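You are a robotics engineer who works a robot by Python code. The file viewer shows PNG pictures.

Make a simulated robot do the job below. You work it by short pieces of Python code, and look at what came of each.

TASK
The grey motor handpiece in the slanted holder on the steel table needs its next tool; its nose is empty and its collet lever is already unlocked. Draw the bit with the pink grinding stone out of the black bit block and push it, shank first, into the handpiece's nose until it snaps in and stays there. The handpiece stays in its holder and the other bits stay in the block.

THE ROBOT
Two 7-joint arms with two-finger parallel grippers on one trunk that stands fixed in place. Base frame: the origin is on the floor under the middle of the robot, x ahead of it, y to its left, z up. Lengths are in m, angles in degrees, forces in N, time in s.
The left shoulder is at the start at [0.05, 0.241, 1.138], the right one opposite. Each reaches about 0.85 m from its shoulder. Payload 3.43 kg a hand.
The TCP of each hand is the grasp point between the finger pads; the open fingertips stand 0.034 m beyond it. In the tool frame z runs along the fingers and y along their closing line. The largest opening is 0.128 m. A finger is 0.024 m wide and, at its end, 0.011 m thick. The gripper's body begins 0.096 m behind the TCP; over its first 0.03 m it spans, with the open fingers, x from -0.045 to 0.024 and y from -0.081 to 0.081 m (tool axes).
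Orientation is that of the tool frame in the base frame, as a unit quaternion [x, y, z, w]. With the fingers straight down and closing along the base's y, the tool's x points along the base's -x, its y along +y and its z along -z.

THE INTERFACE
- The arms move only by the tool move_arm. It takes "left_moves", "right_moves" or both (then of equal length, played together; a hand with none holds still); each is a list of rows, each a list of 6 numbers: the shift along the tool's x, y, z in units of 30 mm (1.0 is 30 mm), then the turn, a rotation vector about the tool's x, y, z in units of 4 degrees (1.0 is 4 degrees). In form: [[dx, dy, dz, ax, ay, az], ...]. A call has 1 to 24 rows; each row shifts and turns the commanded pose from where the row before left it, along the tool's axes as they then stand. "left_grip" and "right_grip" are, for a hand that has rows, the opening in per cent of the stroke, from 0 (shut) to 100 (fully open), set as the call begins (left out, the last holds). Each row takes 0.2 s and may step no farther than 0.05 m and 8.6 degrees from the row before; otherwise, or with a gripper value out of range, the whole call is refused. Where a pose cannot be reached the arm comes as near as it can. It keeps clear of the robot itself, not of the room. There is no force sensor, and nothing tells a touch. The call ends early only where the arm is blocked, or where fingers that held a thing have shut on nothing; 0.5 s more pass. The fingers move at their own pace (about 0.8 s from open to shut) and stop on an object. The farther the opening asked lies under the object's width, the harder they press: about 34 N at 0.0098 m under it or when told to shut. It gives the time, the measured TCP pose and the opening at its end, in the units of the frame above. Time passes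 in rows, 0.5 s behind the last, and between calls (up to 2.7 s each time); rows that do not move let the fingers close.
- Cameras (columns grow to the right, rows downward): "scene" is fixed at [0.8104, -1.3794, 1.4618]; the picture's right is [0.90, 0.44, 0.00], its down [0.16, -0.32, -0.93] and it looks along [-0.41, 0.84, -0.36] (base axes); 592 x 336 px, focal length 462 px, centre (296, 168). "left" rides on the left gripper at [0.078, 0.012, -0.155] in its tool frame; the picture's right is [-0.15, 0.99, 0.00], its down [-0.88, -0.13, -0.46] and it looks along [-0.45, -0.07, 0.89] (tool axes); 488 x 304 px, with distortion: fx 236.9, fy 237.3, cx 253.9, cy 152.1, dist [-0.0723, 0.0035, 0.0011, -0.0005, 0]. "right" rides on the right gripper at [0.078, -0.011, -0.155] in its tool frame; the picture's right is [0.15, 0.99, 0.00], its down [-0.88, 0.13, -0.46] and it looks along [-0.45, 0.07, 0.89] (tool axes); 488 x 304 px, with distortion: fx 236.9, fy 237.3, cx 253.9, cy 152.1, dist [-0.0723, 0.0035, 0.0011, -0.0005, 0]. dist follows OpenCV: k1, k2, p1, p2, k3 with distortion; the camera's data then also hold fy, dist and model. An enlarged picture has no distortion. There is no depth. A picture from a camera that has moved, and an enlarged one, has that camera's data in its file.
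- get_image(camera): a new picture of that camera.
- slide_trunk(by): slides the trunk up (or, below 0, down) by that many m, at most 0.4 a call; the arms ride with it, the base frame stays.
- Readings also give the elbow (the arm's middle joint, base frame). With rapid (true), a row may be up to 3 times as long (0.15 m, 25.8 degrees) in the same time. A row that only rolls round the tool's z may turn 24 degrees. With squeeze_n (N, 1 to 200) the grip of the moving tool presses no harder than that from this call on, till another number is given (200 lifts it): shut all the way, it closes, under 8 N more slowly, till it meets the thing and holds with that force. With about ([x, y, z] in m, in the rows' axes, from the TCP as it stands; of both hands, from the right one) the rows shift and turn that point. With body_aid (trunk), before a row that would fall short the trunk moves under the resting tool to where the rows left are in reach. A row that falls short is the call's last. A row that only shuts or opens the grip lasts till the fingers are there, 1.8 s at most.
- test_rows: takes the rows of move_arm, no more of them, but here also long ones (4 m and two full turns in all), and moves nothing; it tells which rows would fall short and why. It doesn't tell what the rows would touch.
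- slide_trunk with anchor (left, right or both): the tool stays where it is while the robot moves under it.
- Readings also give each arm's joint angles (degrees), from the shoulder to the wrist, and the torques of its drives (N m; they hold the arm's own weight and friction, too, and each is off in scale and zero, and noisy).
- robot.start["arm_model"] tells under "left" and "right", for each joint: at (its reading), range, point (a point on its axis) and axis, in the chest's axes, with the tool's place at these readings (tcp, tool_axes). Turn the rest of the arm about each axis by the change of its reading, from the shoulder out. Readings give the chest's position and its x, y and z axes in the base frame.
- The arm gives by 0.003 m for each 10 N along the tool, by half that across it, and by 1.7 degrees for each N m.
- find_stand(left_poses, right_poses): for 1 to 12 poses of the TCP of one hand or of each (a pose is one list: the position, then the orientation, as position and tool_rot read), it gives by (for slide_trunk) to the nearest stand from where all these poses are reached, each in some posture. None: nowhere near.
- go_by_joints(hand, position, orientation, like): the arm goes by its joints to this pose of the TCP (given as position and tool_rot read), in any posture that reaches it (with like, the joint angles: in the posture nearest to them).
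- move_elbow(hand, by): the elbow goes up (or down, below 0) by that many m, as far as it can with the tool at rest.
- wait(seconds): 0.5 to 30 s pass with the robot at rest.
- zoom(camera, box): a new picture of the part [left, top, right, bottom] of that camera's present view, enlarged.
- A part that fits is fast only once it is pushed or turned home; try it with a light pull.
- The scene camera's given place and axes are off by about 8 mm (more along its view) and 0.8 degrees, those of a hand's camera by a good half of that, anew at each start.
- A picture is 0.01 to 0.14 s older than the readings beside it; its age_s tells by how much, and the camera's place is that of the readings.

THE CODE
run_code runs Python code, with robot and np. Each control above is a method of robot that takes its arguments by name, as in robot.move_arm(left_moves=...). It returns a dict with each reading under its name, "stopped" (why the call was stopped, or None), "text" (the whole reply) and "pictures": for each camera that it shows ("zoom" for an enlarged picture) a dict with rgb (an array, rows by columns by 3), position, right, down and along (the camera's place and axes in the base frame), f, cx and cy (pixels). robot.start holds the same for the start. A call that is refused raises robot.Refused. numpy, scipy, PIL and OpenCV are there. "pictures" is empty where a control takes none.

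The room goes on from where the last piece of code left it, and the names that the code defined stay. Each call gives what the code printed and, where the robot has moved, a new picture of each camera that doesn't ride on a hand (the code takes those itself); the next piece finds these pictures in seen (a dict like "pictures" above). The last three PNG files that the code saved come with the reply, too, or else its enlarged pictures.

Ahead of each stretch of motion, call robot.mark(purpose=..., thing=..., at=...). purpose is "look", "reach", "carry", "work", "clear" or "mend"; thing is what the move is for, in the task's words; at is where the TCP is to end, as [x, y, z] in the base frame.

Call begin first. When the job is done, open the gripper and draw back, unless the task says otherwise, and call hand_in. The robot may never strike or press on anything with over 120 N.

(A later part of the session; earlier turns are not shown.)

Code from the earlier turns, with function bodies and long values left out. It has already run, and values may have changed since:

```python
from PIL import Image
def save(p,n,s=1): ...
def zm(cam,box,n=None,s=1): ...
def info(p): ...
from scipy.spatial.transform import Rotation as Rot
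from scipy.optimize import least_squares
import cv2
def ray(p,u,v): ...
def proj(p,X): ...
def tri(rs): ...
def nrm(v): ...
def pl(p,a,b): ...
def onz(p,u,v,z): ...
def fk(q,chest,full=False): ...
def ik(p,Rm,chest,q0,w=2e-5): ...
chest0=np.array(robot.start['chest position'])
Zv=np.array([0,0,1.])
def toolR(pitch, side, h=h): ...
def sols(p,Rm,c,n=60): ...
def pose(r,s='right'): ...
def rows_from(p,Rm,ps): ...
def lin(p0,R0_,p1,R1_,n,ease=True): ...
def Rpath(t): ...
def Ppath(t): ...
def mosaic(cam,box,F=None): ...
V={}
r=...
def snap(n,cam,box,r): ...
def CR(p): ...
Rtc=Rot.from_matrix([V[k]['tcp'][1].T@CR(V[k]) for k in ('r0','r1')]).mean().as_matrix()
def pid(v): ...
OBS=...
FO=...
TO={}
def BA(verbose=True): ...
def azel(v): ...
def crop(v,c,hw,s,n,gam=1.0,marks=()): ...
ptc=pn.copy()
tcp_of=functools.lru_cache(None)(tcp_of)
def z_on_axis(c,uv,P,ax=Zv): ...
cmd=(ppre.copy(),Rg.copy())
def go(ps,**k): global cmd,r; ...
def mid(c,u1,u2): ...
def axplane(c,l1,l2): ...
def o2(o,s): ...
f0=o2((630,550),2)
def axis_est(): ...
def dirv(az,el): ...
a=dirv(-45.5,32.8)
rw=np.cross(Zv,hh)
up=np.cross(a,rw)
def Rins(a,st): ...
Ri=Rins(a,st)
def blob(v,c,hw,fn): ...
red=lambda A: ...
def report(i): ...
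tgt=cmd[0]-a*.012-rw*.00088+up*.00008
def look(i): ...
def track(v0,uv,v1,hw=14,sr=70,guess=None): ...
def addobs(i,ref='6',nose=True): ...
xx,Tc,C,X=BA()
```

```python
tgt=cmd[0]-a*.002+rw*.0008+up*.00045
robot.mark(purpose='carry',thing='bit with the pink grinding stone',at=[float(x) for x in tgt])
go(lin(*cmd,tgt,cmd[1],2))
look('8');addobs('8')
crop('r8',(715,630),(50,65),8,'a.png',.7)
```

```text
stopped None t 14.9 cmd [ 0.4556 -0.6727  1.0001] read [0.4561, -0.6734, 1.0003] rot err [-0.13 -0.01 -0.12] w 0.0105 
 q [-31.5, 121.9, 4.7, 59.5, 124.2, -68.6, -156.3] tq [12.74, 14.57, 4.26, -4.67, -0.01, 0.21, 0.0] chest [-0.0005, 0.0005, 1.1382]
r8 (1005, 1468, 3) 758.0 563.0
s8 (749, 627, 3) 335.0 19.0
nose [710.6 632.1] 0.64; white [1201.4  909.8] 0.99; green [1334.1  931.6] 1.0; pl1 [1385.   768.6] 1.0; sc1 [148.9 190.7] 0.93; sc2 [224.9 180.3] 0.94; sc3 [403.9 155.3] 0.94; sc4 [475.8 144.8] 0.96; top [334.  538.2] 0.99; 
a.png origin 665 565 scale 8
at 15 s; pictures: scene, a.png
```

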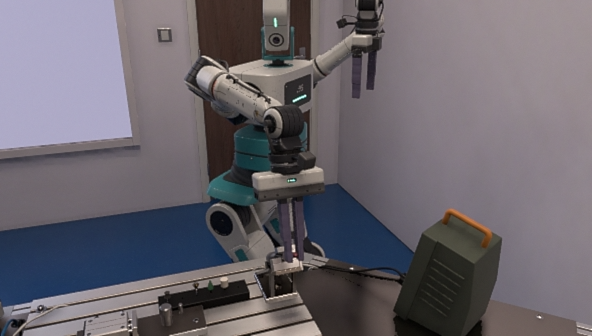

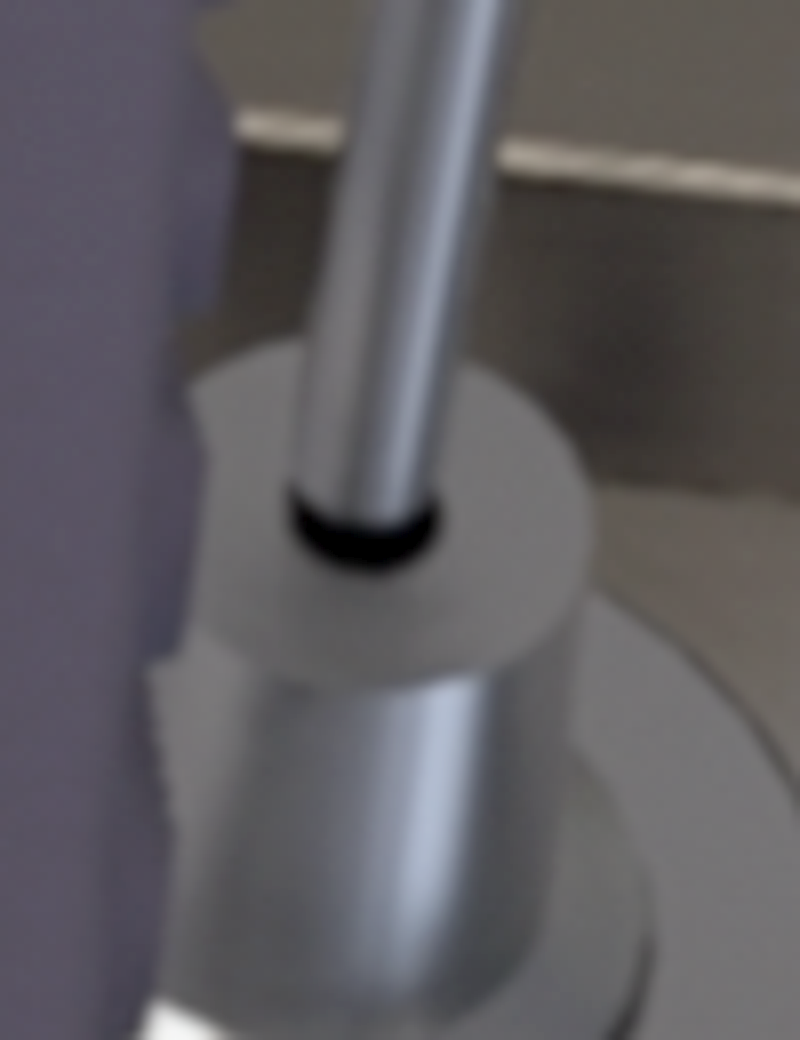

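```python
OBS['nose']['r8']=(665+365/8,565+515/8)
xx,Tc,C,X=BA(False);report('8')
p,Rm=Tc['8'];off=np.array([a,rw,up])@(p+Rm@X['tip']-X['nose'])
assert np.abs(off[1:]).max()<.0005
tgt=cmd[0]-a*.008-rw*off[1]*.5-up*off[2]
robot.mark(purpose='work',thing="bit with the pink grinding stone into the handpiece's nose",at=[float(x) for x in cmd[0]-a*.022])
c8=cmd[0].copy();off8=off
go(lin(*cmd,tgt,cmd[1],6))
look('9');addobs('9',nose=False)
xx,Tc,C,X=BA(False);report('9')
crop('r9',(725,530),(100,170),3,'a.png',.7)
```

```text
tip a,rw,up mm [ 1.6997 -0.0376  0.1266] top [49.5823 -0.0218  0.1073] bit axis (np.float64(-45.48), np.float64(32.78))
nose [ 0.4383 -0.6547  0.9574] tcp-cmd [ 0.6907  0.1104 -0.1386] tip [-0.0329  0.0001  0.0355] top [ 0.0121 -0.0002  0.0191] [-0.9392  0.0073  0.3432]
stopped None t 16.4 cmd [ 0.4509 -0.668   0.9956] read [0.4517, -0.6692, 0.9956] rot err [-0.24  0.04 -0.14] w 0.0105 
 q [-28.9, 121.2, 3.1, 62.9, 122.6, -67.6, -154.4] tq [13.45, 13.76, 4.43, -3.92, 0.18, 0.3, 0.06] chest [-0.0006, 0.0004, 1.1381]
r9 (1005, 1468, 3) 758.0 563.0
s9 (749, 627, 3) 335.0 19.0
white [1215.2  893.1] 0.96; green [1350.3  914.8] 0.99; pl1 [1399.9  750.9] 0.99; sc1 [145.7 194.8] 0.96; sc2 [220.9 184.7] 0.96; sc3 [398.3 159.9] 0.98; sc4 [469.5 149.6] 0.97; top [328.8 539.2] 0.98; 
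tip a,rw,up mm [-6.417   0.2479 -0.0885] top [41.4783  0.2967 -0.059 ] bit axis (np.float64(-45.43), np.float64(32.84))
nose [ 0.4383 -0.6547  0.9574] tcp-cmd [ 0.5383  0.4087 -0.241 ] tip [-0.0329  0.0001  0.0355] top [ 0.0121 -0.0002  0.019 ] [-0.9391  0.0073  0.3435]
a.png origin 625 360 scale 3
at 16 s; pictures: scene, a.png
```

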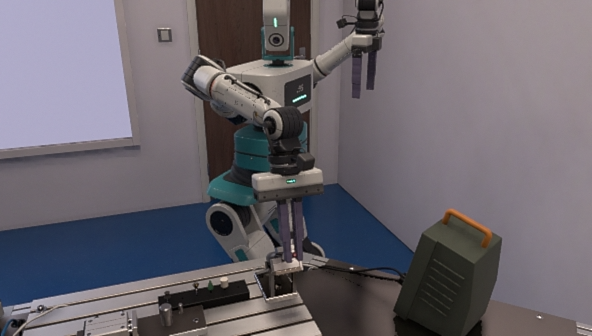

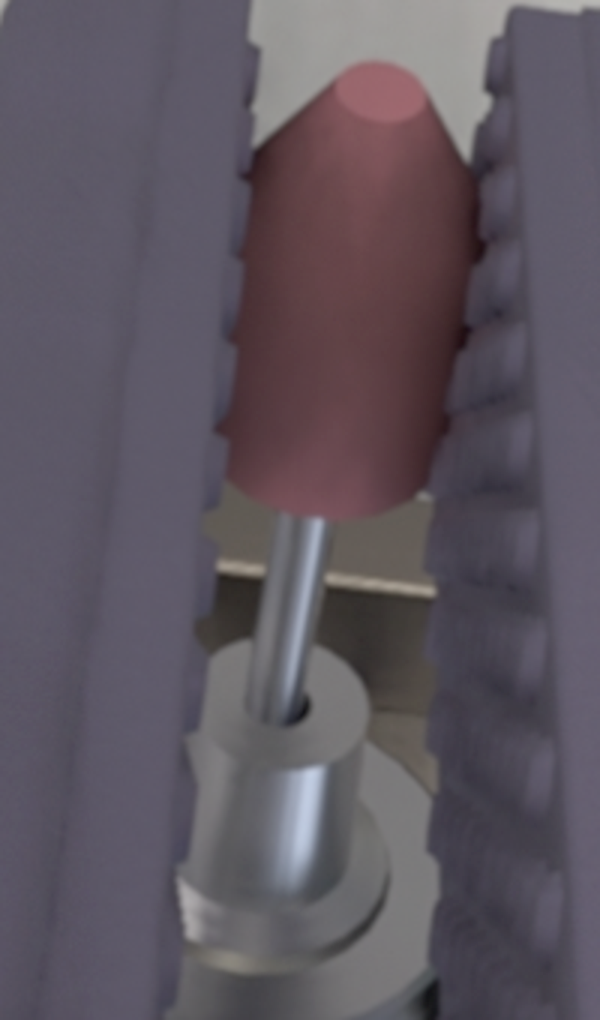

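```python
def state(i):
    global xx,Tc,C,X
    look(i);addobs(i,ref='9',nose=False)
    xx,Tc,C,X=BA(False);report(i)
    print('stone top in hand',track('r6',(751,390.5),'r'+i,18,40))
    crop('r'+i,(725,500),(100,170),3,'a.png',.7)
go(lin(*cmd,cmd[0]-a*.012-rw*.0003+up*.0001,cmd[1],7))
state('10')
```

```text
stopped None t 17.9 cmd [ 0.4436 -0.6609  0.9892] read [0.4454, -0.6627, 0.9906] rot err [-0.1   0.35 -0.12] w 0.0105 
 q [-25.4, 120.2, 0.8, 66.7, 120.5, -66.4, -152.3] tq [10.62, 12.0, 3.19, -2.09, 0.12, -0.75, 0.05] chest [-0.0004, 0.0005, 1.1382]
r10 (1005, 1468, 3) 758.0 563.0
s10 (749, 627, 3) 335.0 19.0
white [1229.4  876.1] 0.99; green [1367.7  897.9] 0.99; pl1 [1416.3  732.7] 0.99; sc1 [135.8 197.6] 0.98; sc2 [210.3 187.5] 0.96; sc3 [386.3 162.4] 0.94; sc4 [456.8 152. ] 0.94; top [319.5 539. ] 0.98; 
tip a,rw,up mm [-16.0554  -0.2523   0.2055] top [31.8242 -0.1613  0.5333] bit axis (np.float64(-45.37), np.float64(33.19))
nose [ 0.4381 -0.6546  0.9575] tcp-cmd [2.5499 0.1807 0.2236] tip [-0.0328  0.0001  0.0353] top [ 0.0121 -0.0002  0.0188] [-0.9391  0.0075  0.3436]
stone top in hand ((750.9477441310883, 390.4079946652055), 0.9970622062683105)
a.png origin 625 330 scale 3
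at 18 s; pictures: scene, a.png
```

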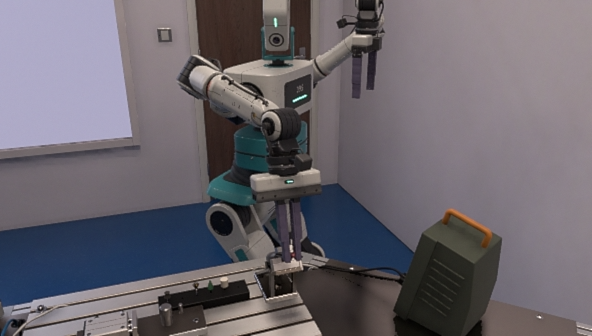

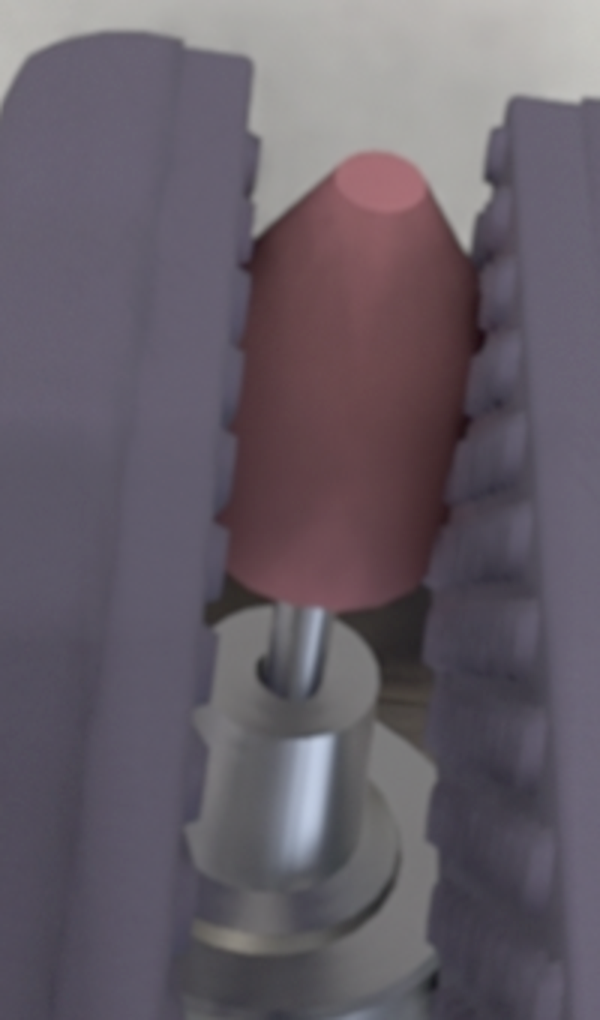

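```python
tq0=np.mean([[13.35,13.61,4.01,-5.01,-0.03,0.25,-0.04],[12.74,14.57,4.26,-4.67,-0.01,0.21,0],[13.45,13.76,4.43,-3.92,0.18,0.3,0.06]],0)
def force(r):
    q=np.array(r['right_joint angles']);g=lambda q:(lambda p,Rm:p+Rm@np.array([0,0,.024]))(*fk(q,chest0))
    J=np.array([(g(q+np.eye(7)[i]*.01)-g(q))/np.radians(.01) for i in range(7)]);W=1/np.array([.6,.6,.3,.3,.06,.06,.06])
    F=np.linalg.lstsq(J*W[:,None],(np.array(r['right_joint torques'])-tq0)*W,rcond=None)[0];print('force by hand (a,rw,up)',(np.array([a,rw,up])@F).round(1))
force(r)
go(lin(*cmd,cmd[0]-a*.004,cmd[1],4));force(r)
state('11')
```

```text
force by hand (a,rw,up) [-4.7 -1.1 -2.1]
stopped None t 18.9 cmd [ 0.4412 -0.6585  0.9871] read [0.4465, -0.6631, 0.9913] rot err [-0.14  1.12 -0.23] w 0.0105 
 q [-24.3, 120.1, 0.2, 67.9, 119.6, -65.7, -151.5] tq [6.75, 9.31, 2.25, 3.16, 1.36, -2.89, 0.09] chest [-0.0001, 0.0001, 1.1382]
force by hand (a,rw,up) [-15.2   0.   -2.3]
r11 (1005, 1468, 3) 758.0 563.0
s11 (749, 627, 3) 335.0 19.0
white [1227.8  886.5] 0.98; green [1365.9  908.1] 0.99; pl1 [1413.3  743.6] 0.99; sc1 [136.4 195.3] 0.93; sc2 [210.9 185.1] 0.96; sc3 [386.5 160.2] 0.96; sc4 [457.  149.8] 0.94; top [321.  538.6] 0.98; 
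tip a,rw,up mm [-16.0292  -0.0319  -0.2773] top [31.8251  0.349   0.6426] bit axis (np.float64(-44.95), np.float64(33.9))
nose [ 0.438  -0.6544  0.9576] tcp-cmd [6.0587 0.6369 0.2504] tip [-0.0328  0.0001  0.0351] top [ 0.0121 -0.0002  0.0186] [-0.939   0.0077  0.3438]
stone top in hand ((750.9884247379377, 389.9400296509266), 0.9952111840248108)
a.png origin 625 330 scale 3
at 19 s; pictures: scene, a.png
```

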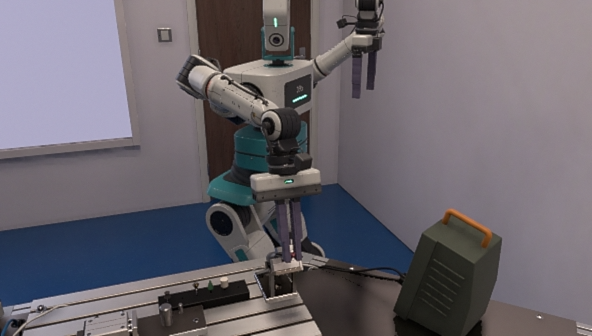

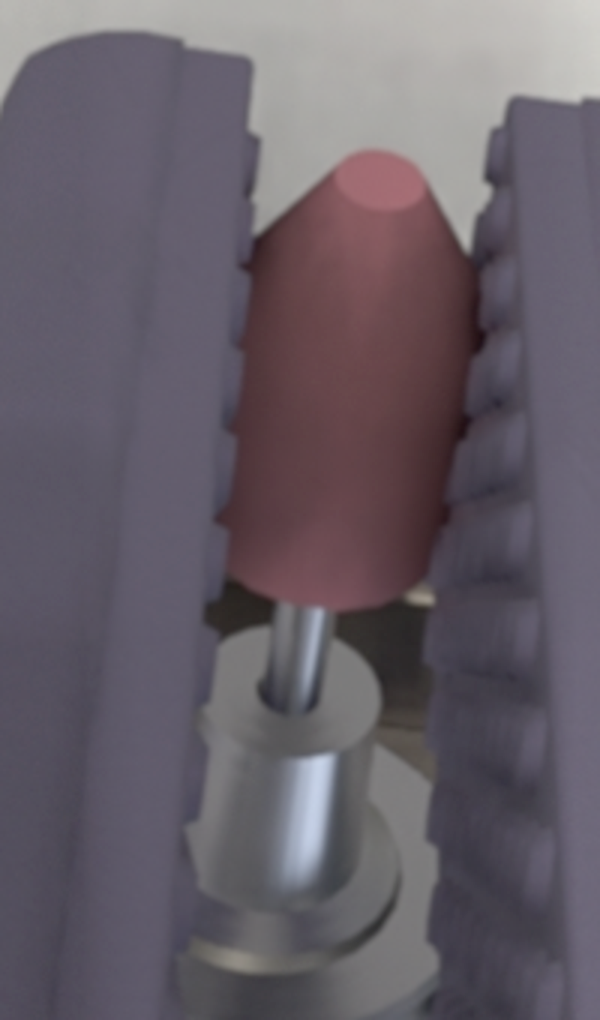

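```python
for i in ('9','10','11'):
    for D in (OBS,TO):
        for n in D:
            for k in ('r'+i,'s'+i):
                if k in D[n]: V[k].setdefault('obs',{})[n]=D[n].pop(k)
xx,Tc,C,X=BA(False);report('8')
def handcam(p,Rm,v):
    P=p+Rm@(ptc+xx[6:9]);Rc=Rm@Rtc@Rot.from_rotvec(xx[9:12]).as_matrix()
    return dict(position=P,right=Rc[:,0],down=Rc[:,1],along=Rc[:,2],f=1400.,cx=V[v]['cx'],cy=V[v]['cy'])
Fm=np.array([a,rw,up])
def fitpose(i):
    p0_,R0_=V['r'+i]['tcp']
    def un(x): return p0_+x[:3],Rot.from_rotvec(x[3:]).as_matrix()@R0_
    def f(x):
        p,Rm=un(x);c=handcam(p,Rm,'r'+i)
        return np.concatenate([proj(c,X[n])-uv-(proj(C['r8'],X[n])-OBS[n]['r8']) for n,uv in V['r'+i]['obs'].items()]+[proj(C['s8'],p+Rm@X[n])-uv-(proj(C['s8'],Tc['8'][0]+Tc['8'][1]@X[n])-TO[n]['s8']) for n,uv in V['s'+i]['obs'].items() if n!='top']+[x[3:]/.01])
    s=least_squares(f,np.zeros(6),x_scale=1e-3);p,Rm=un(s.x)
    print(i,'rms',s.fun.std().round(2),'tip',(1000*Fm@(p+Rm@X['tip']-X['nose'])).round(2),'top',(1000*Fm@(p+Rm@X['top']-X['nose'])).round(2),'nose px',proj(handcam(p,Rm,'r'+i),X['nose']).round(1))
    return p,Rm
def noseview(ids,n='a.png'):
    ims=[]
    for i in ids:
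        p,Rm=fitpose(i);c=handcam(p,Rm,'r'+i);t=np.linspace(0,2*np.pi,40)
        crop('r'+i,(722,570),(40,70),6,n,.7,proj(c,X['nose']+.0045*(np.outer(np.cos(t),rw)+np.outer(np.sin(t),up))));ims.append(np.array(Image.open(n)))
    Image.fromarray(np.hstack(ims)).save(n)
noseview(('9','10','11'))
for v in ('s6','s9','s10','s11'): print(v,track('s6',(195,590),v,18,6),track('s6',(232,720),v,18,6))
```

```text
tip a,rw,up mm [ 1.6997 -0.0376  0.1266] top [49.5823 -0.0218  0.1073] bit axis (np.float64(-45.48), np.float64(32.78))
nose [ 0.4383 -0.6547  0.9574] tcp-cmd [24.6907  0.3916 -0.112 ] tip [-0.0329  0.0001  0.0355] top [ 0.0121 -0.0002  0.0191] [-0.9392  0.0073  0.3432]
9 rms 0.12 tip [-6.76  0.32 -0.09] top [41.12  0.44 -0.04] nose px [718.6 595.2]
a.png origin 682 500 scale 6
10 rms 0.2 tip [-15.34  -0.28   0.09] top [32.55 -0.3   0.49] nose px [721.  555.6]
a.png origin 682 500 scale 6
11 rms 0.23 tip [-14.4   -0.14  -0.43] top [33.47 -0.04  0.59] nose px [721.4 561.6]
a.png origin 682 500 scale 6
s6 ((194.98110750690103, 590.0112745109946), 1.0) ((232.01610522158444, 719.9989798569586), 1.0)
s9 ((194.9153832346201, 590.0409550927579), 0.9752224087715149) ((232.01580391079187, 720.002780425828), 0.9997923970222473)
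s10 ((194.89900118112564, 590.0660569816828), 0.9668448567390442) ((232.01446602586657, 720.0020974322688), 0.9997814297676086)
s11 ((194.9020881652832, 590.0633295252919), 0.9681826233863831) ((232.01537542417645, 720.0013265657471), 0.9997890591621399)
at 19 s; pictures: a.png
```

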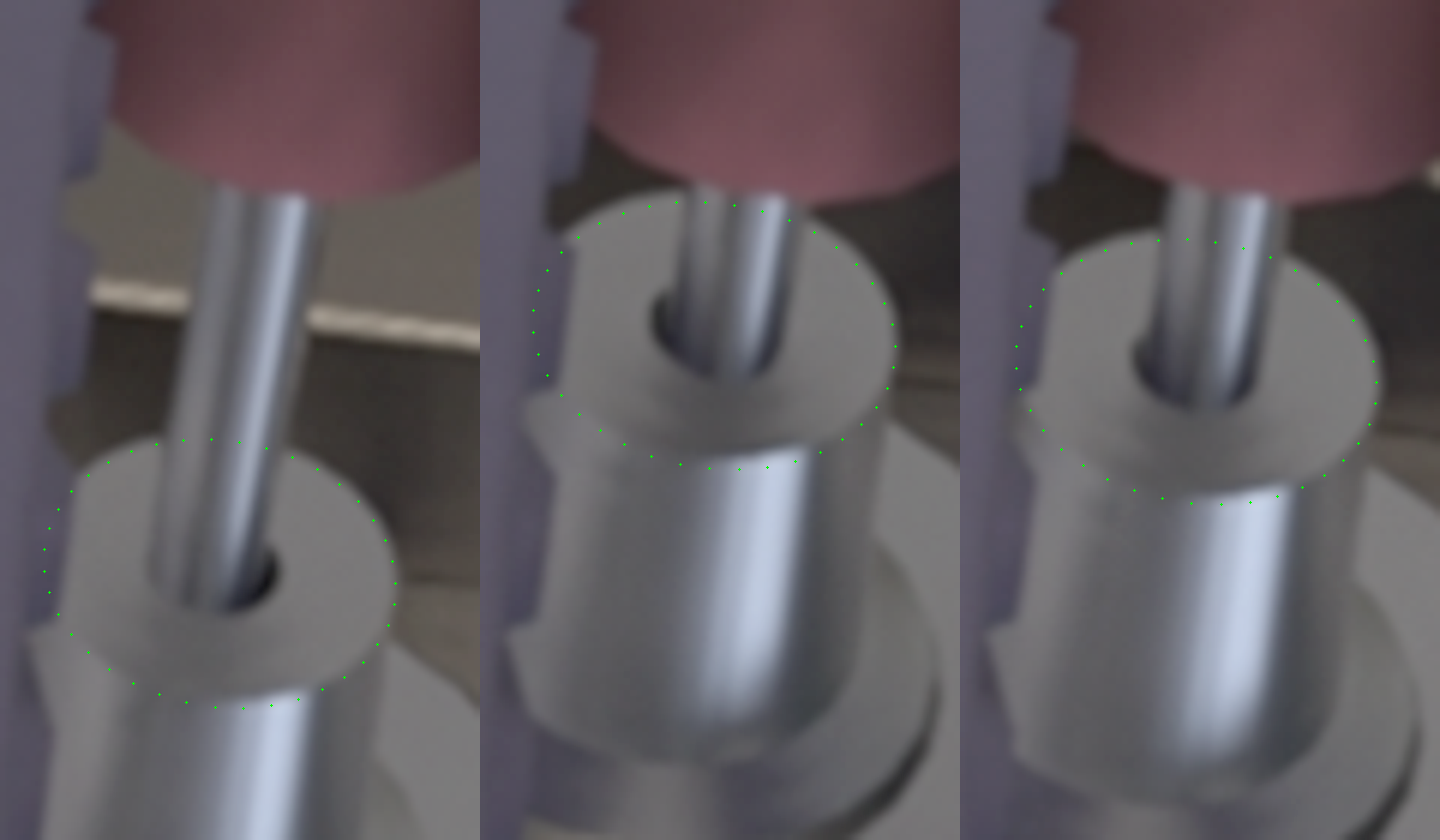

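```python
def state(i):
    look(i);addobs(i,ref='8',nose=False)
    for D in (OBS,TO):
        for n in D:
            for k in ('r'+i,'s'+i):
                if k in D[n]: V[k].setdefault('obs',{})[n]=D[n].pop(k)
    print('stone top in hand',track('r6',(751,390.5),'r'+i,18,60))
def look(i):
    snap('r'+i,'right',[130,60,370,225],r);V['r'+i]['cmd']=None;snap('s'+i,'scene',[240,165,345,290],r)
gp=np.array([0,0,.024])
R2_=Ri@Rot.from_euler('y',-1.3,degrees=True).as_matrix()
g11=cmd[0]+cmd[1]@gp
tgt=g11-a*.0035-R2_@gp
robot.mark(purpose='work',thing="press the pink bit home in the handpiece's nose",at=[float(x) for x in tgt])
go(lin(*cmd,tgt,R2_,4));force(r)
state('12');noseview(('10','11','12'))
```

```text
stopped None t 19.8 cmd [ 0.4395 -0.6568  0.9853] read [0.4465, -0.6634, 0.9912] rot err [ 0.07  2.07 -0.1 ] w 0.0105 
 q [-24.6, 119.9, 0.6, 67.3, 119.9, -66.1, -152.0] tq [5.8, 8.65, 1.71, 4.21, 1.51, -3.78, 0.08] chest [-0.0008, -0.0002, 1.138]
force by hand (a,rw,up) [-18.4  -0.8  -1. ]
r12 (1005, 1468, 3) 758.0 563.0
s12 (749, 627, 3) 335.0 19.0
white [1230.4  885.7] 0.96; green [1368.9  907.9] 0.99; pl1 [1417.7  742.8] 0.99; sc1 [135.  197.7] 0.98; sc2 [209.6 187.1] 0.96; sc3 [385.3 161.4] 0.96; sc4 [455.9 150.6] 0.99; top [321.  539.5] 0.99; 
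stone top in hand ((750.8440800309181, 389.5661417096853), 0.9973078370094299)
10 rms 0.2 tip [-15.34  -0.28   0.09] top [32.55 -0.3   0.49] nose px [721.  555.6]
a.png origin 682 500 scale 6
11 rms 0.23 tip [-14.4   -0.14  -0.43] top [33.47 -0.04  0.59] nose px [721.4 561.6]
a.png origin 682 500 scale 6
12 rms 0.21 tip [-14.4   -0.06  -0.42] top [33.48 -0.1   0.34] nose px [721.6 562. ]
a.png origin 682 500 scale 6
at 20 s; pictures: scene, a.png
```

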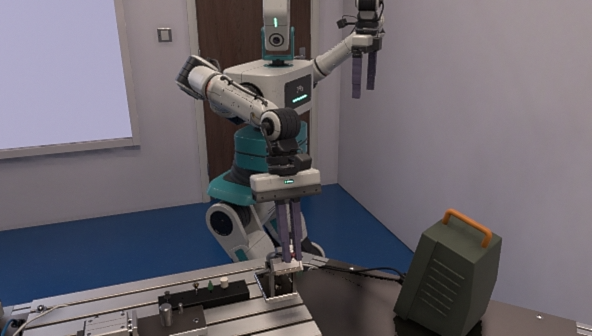

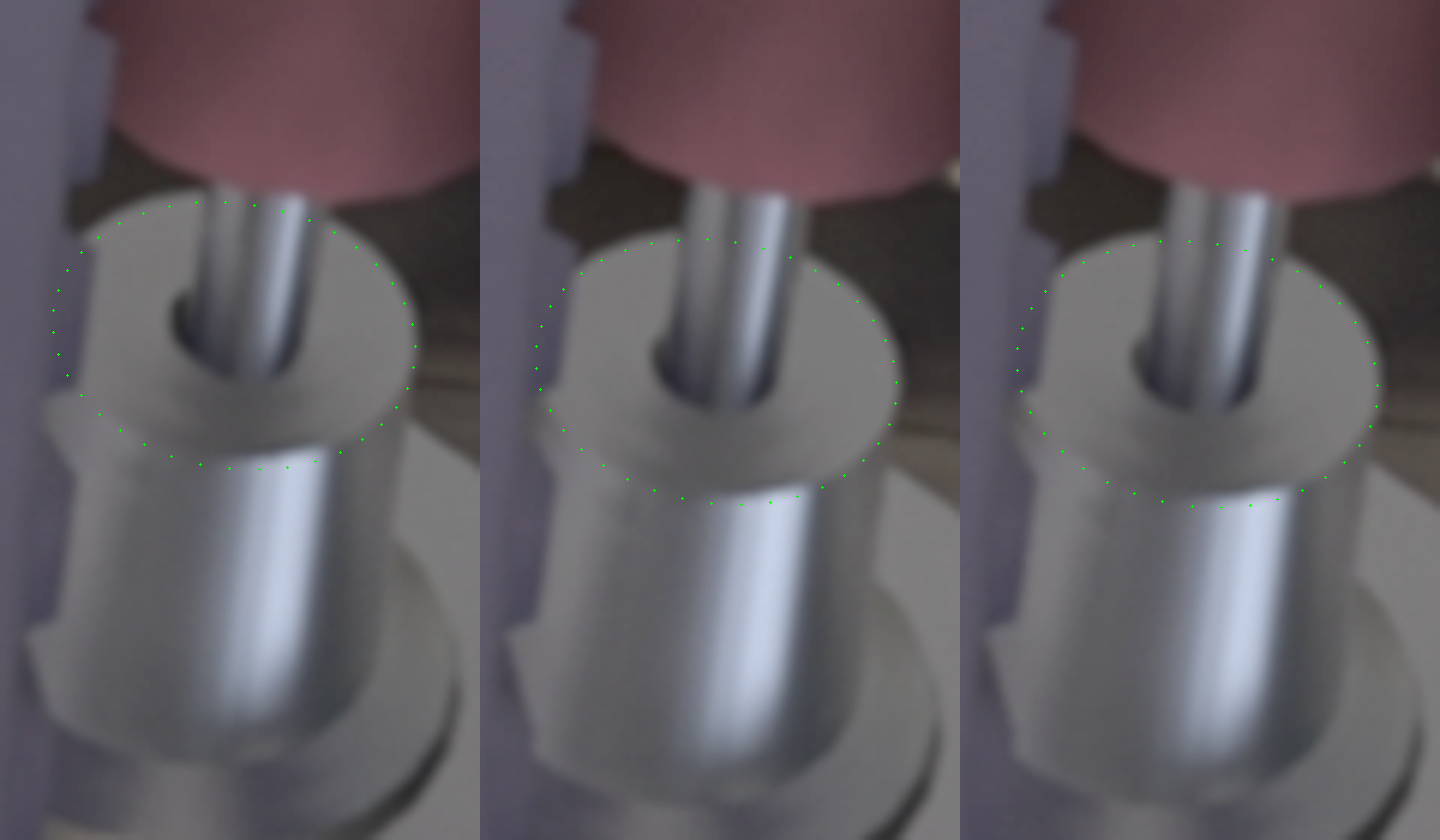

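```python
p11=g11-Ri@gp
pneu=p11+a*(a@(c8-p11)-.0155)
tgt=pneu+a*.0023
robot.mark(purpose='work',thing='light pull on the pink bit to check that it holds',at=[float(x) for x in tgt])
go(lin(*cmd,tgt,Ri,6));force(r)
state('13');noseview(('12','13'))
```

```text
stopped None t 21.2 cmd [ 0.4476 -0.665   0.9929] read [0.4462, -0.6629, 0.9919] rot err [-0.23  0.02 -0.18] w 0.0105 
 q [-27.0, 120.3, 2.3, 65.1, 121.0, -67.4, -153.2] tq [14.79, 14.86, 4.36, -5.93, -0.49, 0.82, 0.02] chest [-0.0001, -0.0002, 1.1385]
force by hand (a,rw,up) [ 3.3 -1.1  0.5]
r13 (1005, 1468, 3) 758.0 563.0
s13 (749, 627, 3) 335.0 19.0
white [1227.  877.] 0.97; green [1364.6  899.1] 0.98; pl1 [1414.2  733.6] 1.0; sc1 [139.6 200.4] 0.96; sc2 [214.3 190.2] 0.95; sc3 [390.5 165.1] 0.96; sc4 [461.3 154.7] 0.95; top [322.2 541.6] 0.98; 
stone top in hand ((750.618051558733, 389.47192641347647), 0.9963657855987549)
12 rms 0.21 tip [-14.4   -0.06  -0.42] top [33.48 -0.1   0.34] nose px [721.6 562. ]
a.png origin 682 500 scale 6
13 rms 0.16 tip [-14.14  -0.01  -0.31] top [33.74  0.08 -0.36] nose px [721.9 563.9]
a.png origin 682 500 scale 6
at 21 s; pictures: scene, a.png
```

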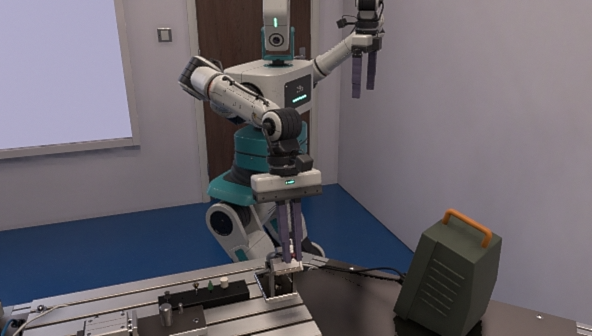

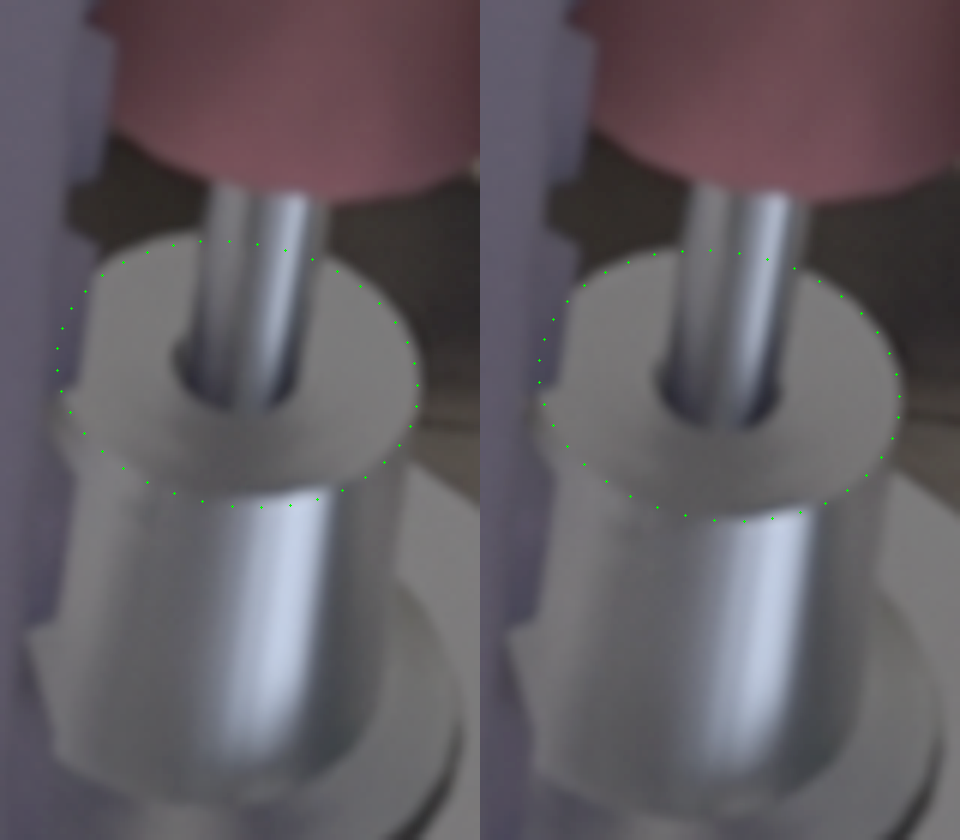

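```python
tgt=cmd[0]-Ri[:,2]*.10+Zv*.035
ps=lin(*cmd,tgt,Ri,7)
t=robot.test_rows(right_moves=rows_from(*cmd,ps))['text'];print(t)
assert 'every row' in t
robot.mark(purpose='clear',thing='bit with the pink grinding stone',at=[float(x) for x in tgt])
go([cmd],right_grip=30)
assert r['right_gripper_width']>.025
go(ps)
zm('scene',[240,226,339,282],'a.png',2);zm('scene',[140,215,350,334],'b.png',2)
snap('r14','right',[150,90,400,225],r);save(V['r14'],'c.png')
```

```text
every row is in reach
stopped None t 22.0 cmd [ 0.4476 -0.665   0.9929] read [0.4486, -0.6664, 0.9933] rot err [-0.16 -0.12 -0.28] w 0.0384 
 q [-27.2, 120.4, 2.6, 64.6, 121.2, -67.6, -153.5] tq [12.04, 14.49, 4.47, -4.72, -0.02, 0.22, -0.02] chest [-0.0001, -0.0003, 1.1386]
stopped None t 23.9 cmd [ 0.432  -0.6496  1.1255] read [0.4327, -0.6501, 1.1258] rot err [-0.01 -0.06 -0.26] w 0.0384 
 q [-17.9, 128.7, 2.7, 57.6, 126.0, -83.4, -157.5] tq [11.31, 14.68, 3.99, -4.69, -0.08, 0.28, 0.01] chest [-0.0002, -0.0002, 1.1384]
r14 (832, 1523, 3) 627.0 384.0
at 24 s; pictures: scene, a.png, b.png, c.png
```

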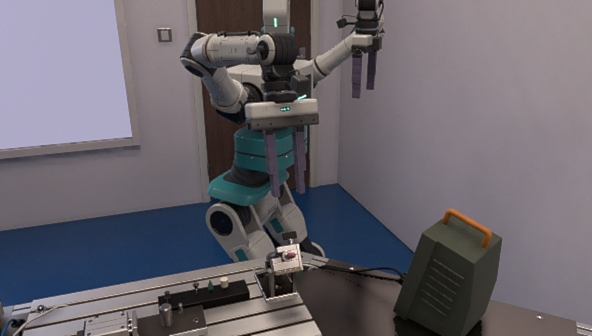

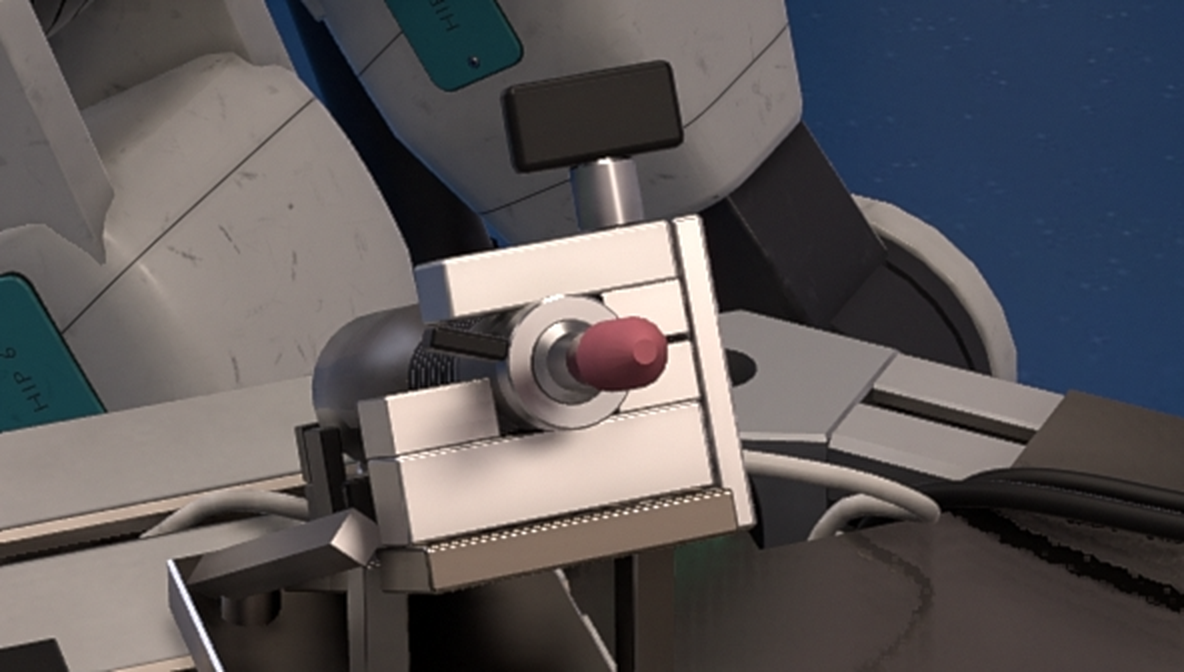

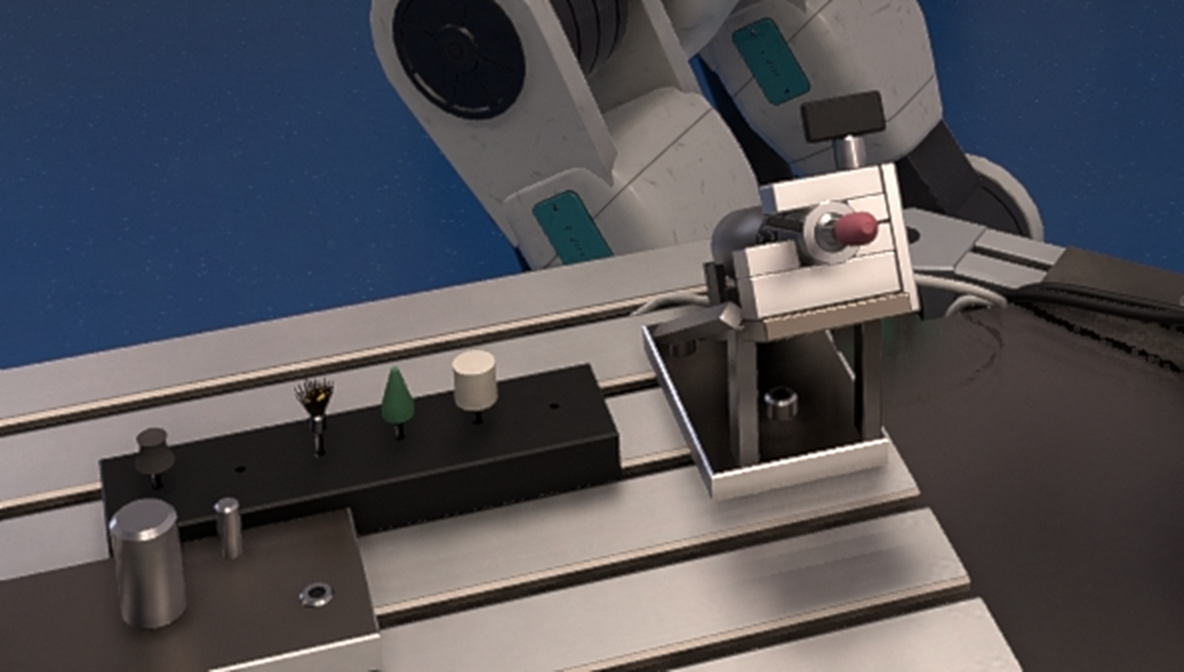

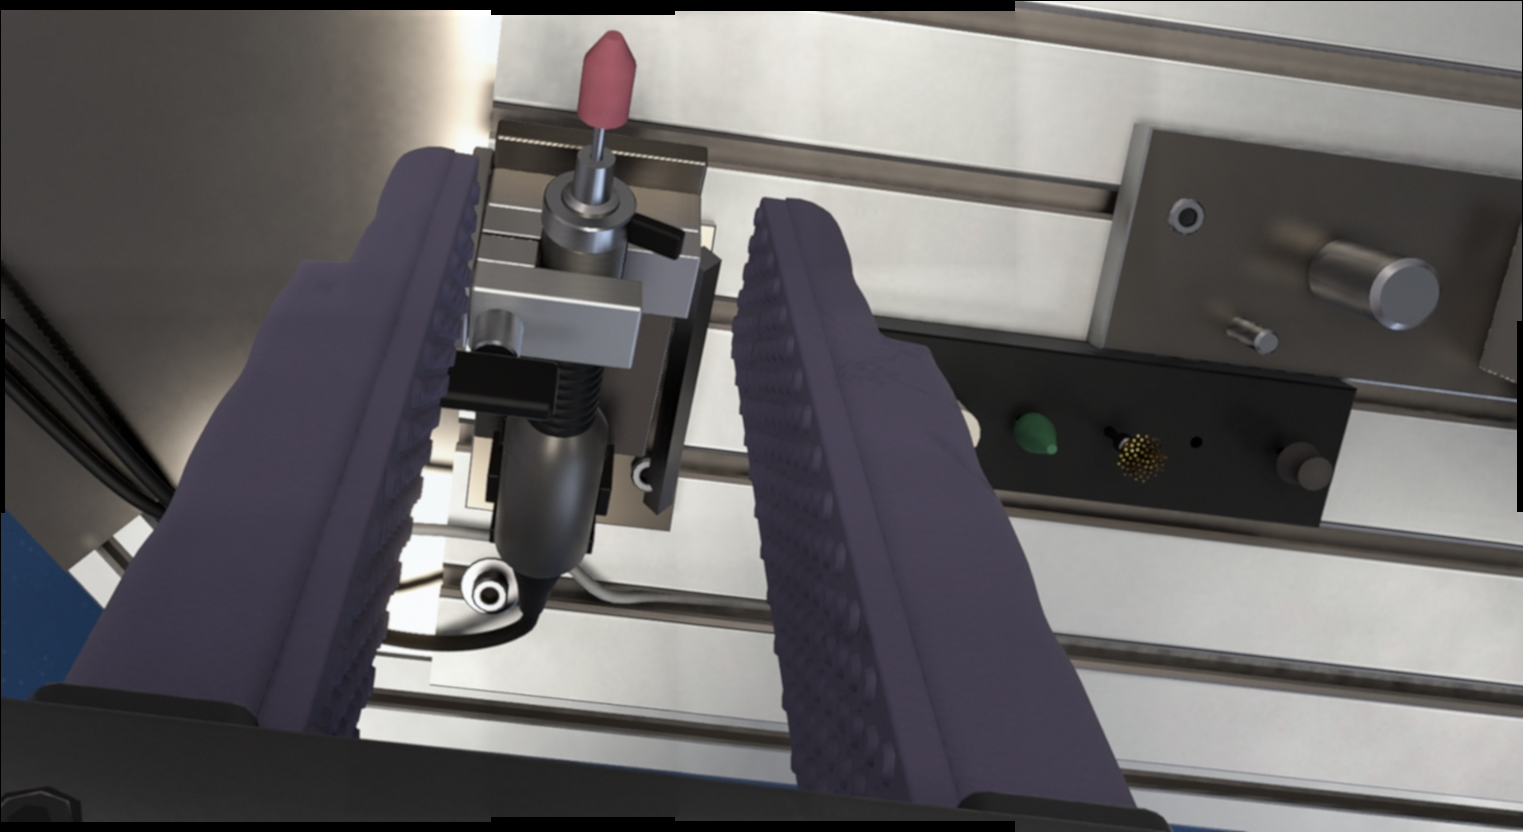

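Request:
hand_in()

```text
Handed in.
```

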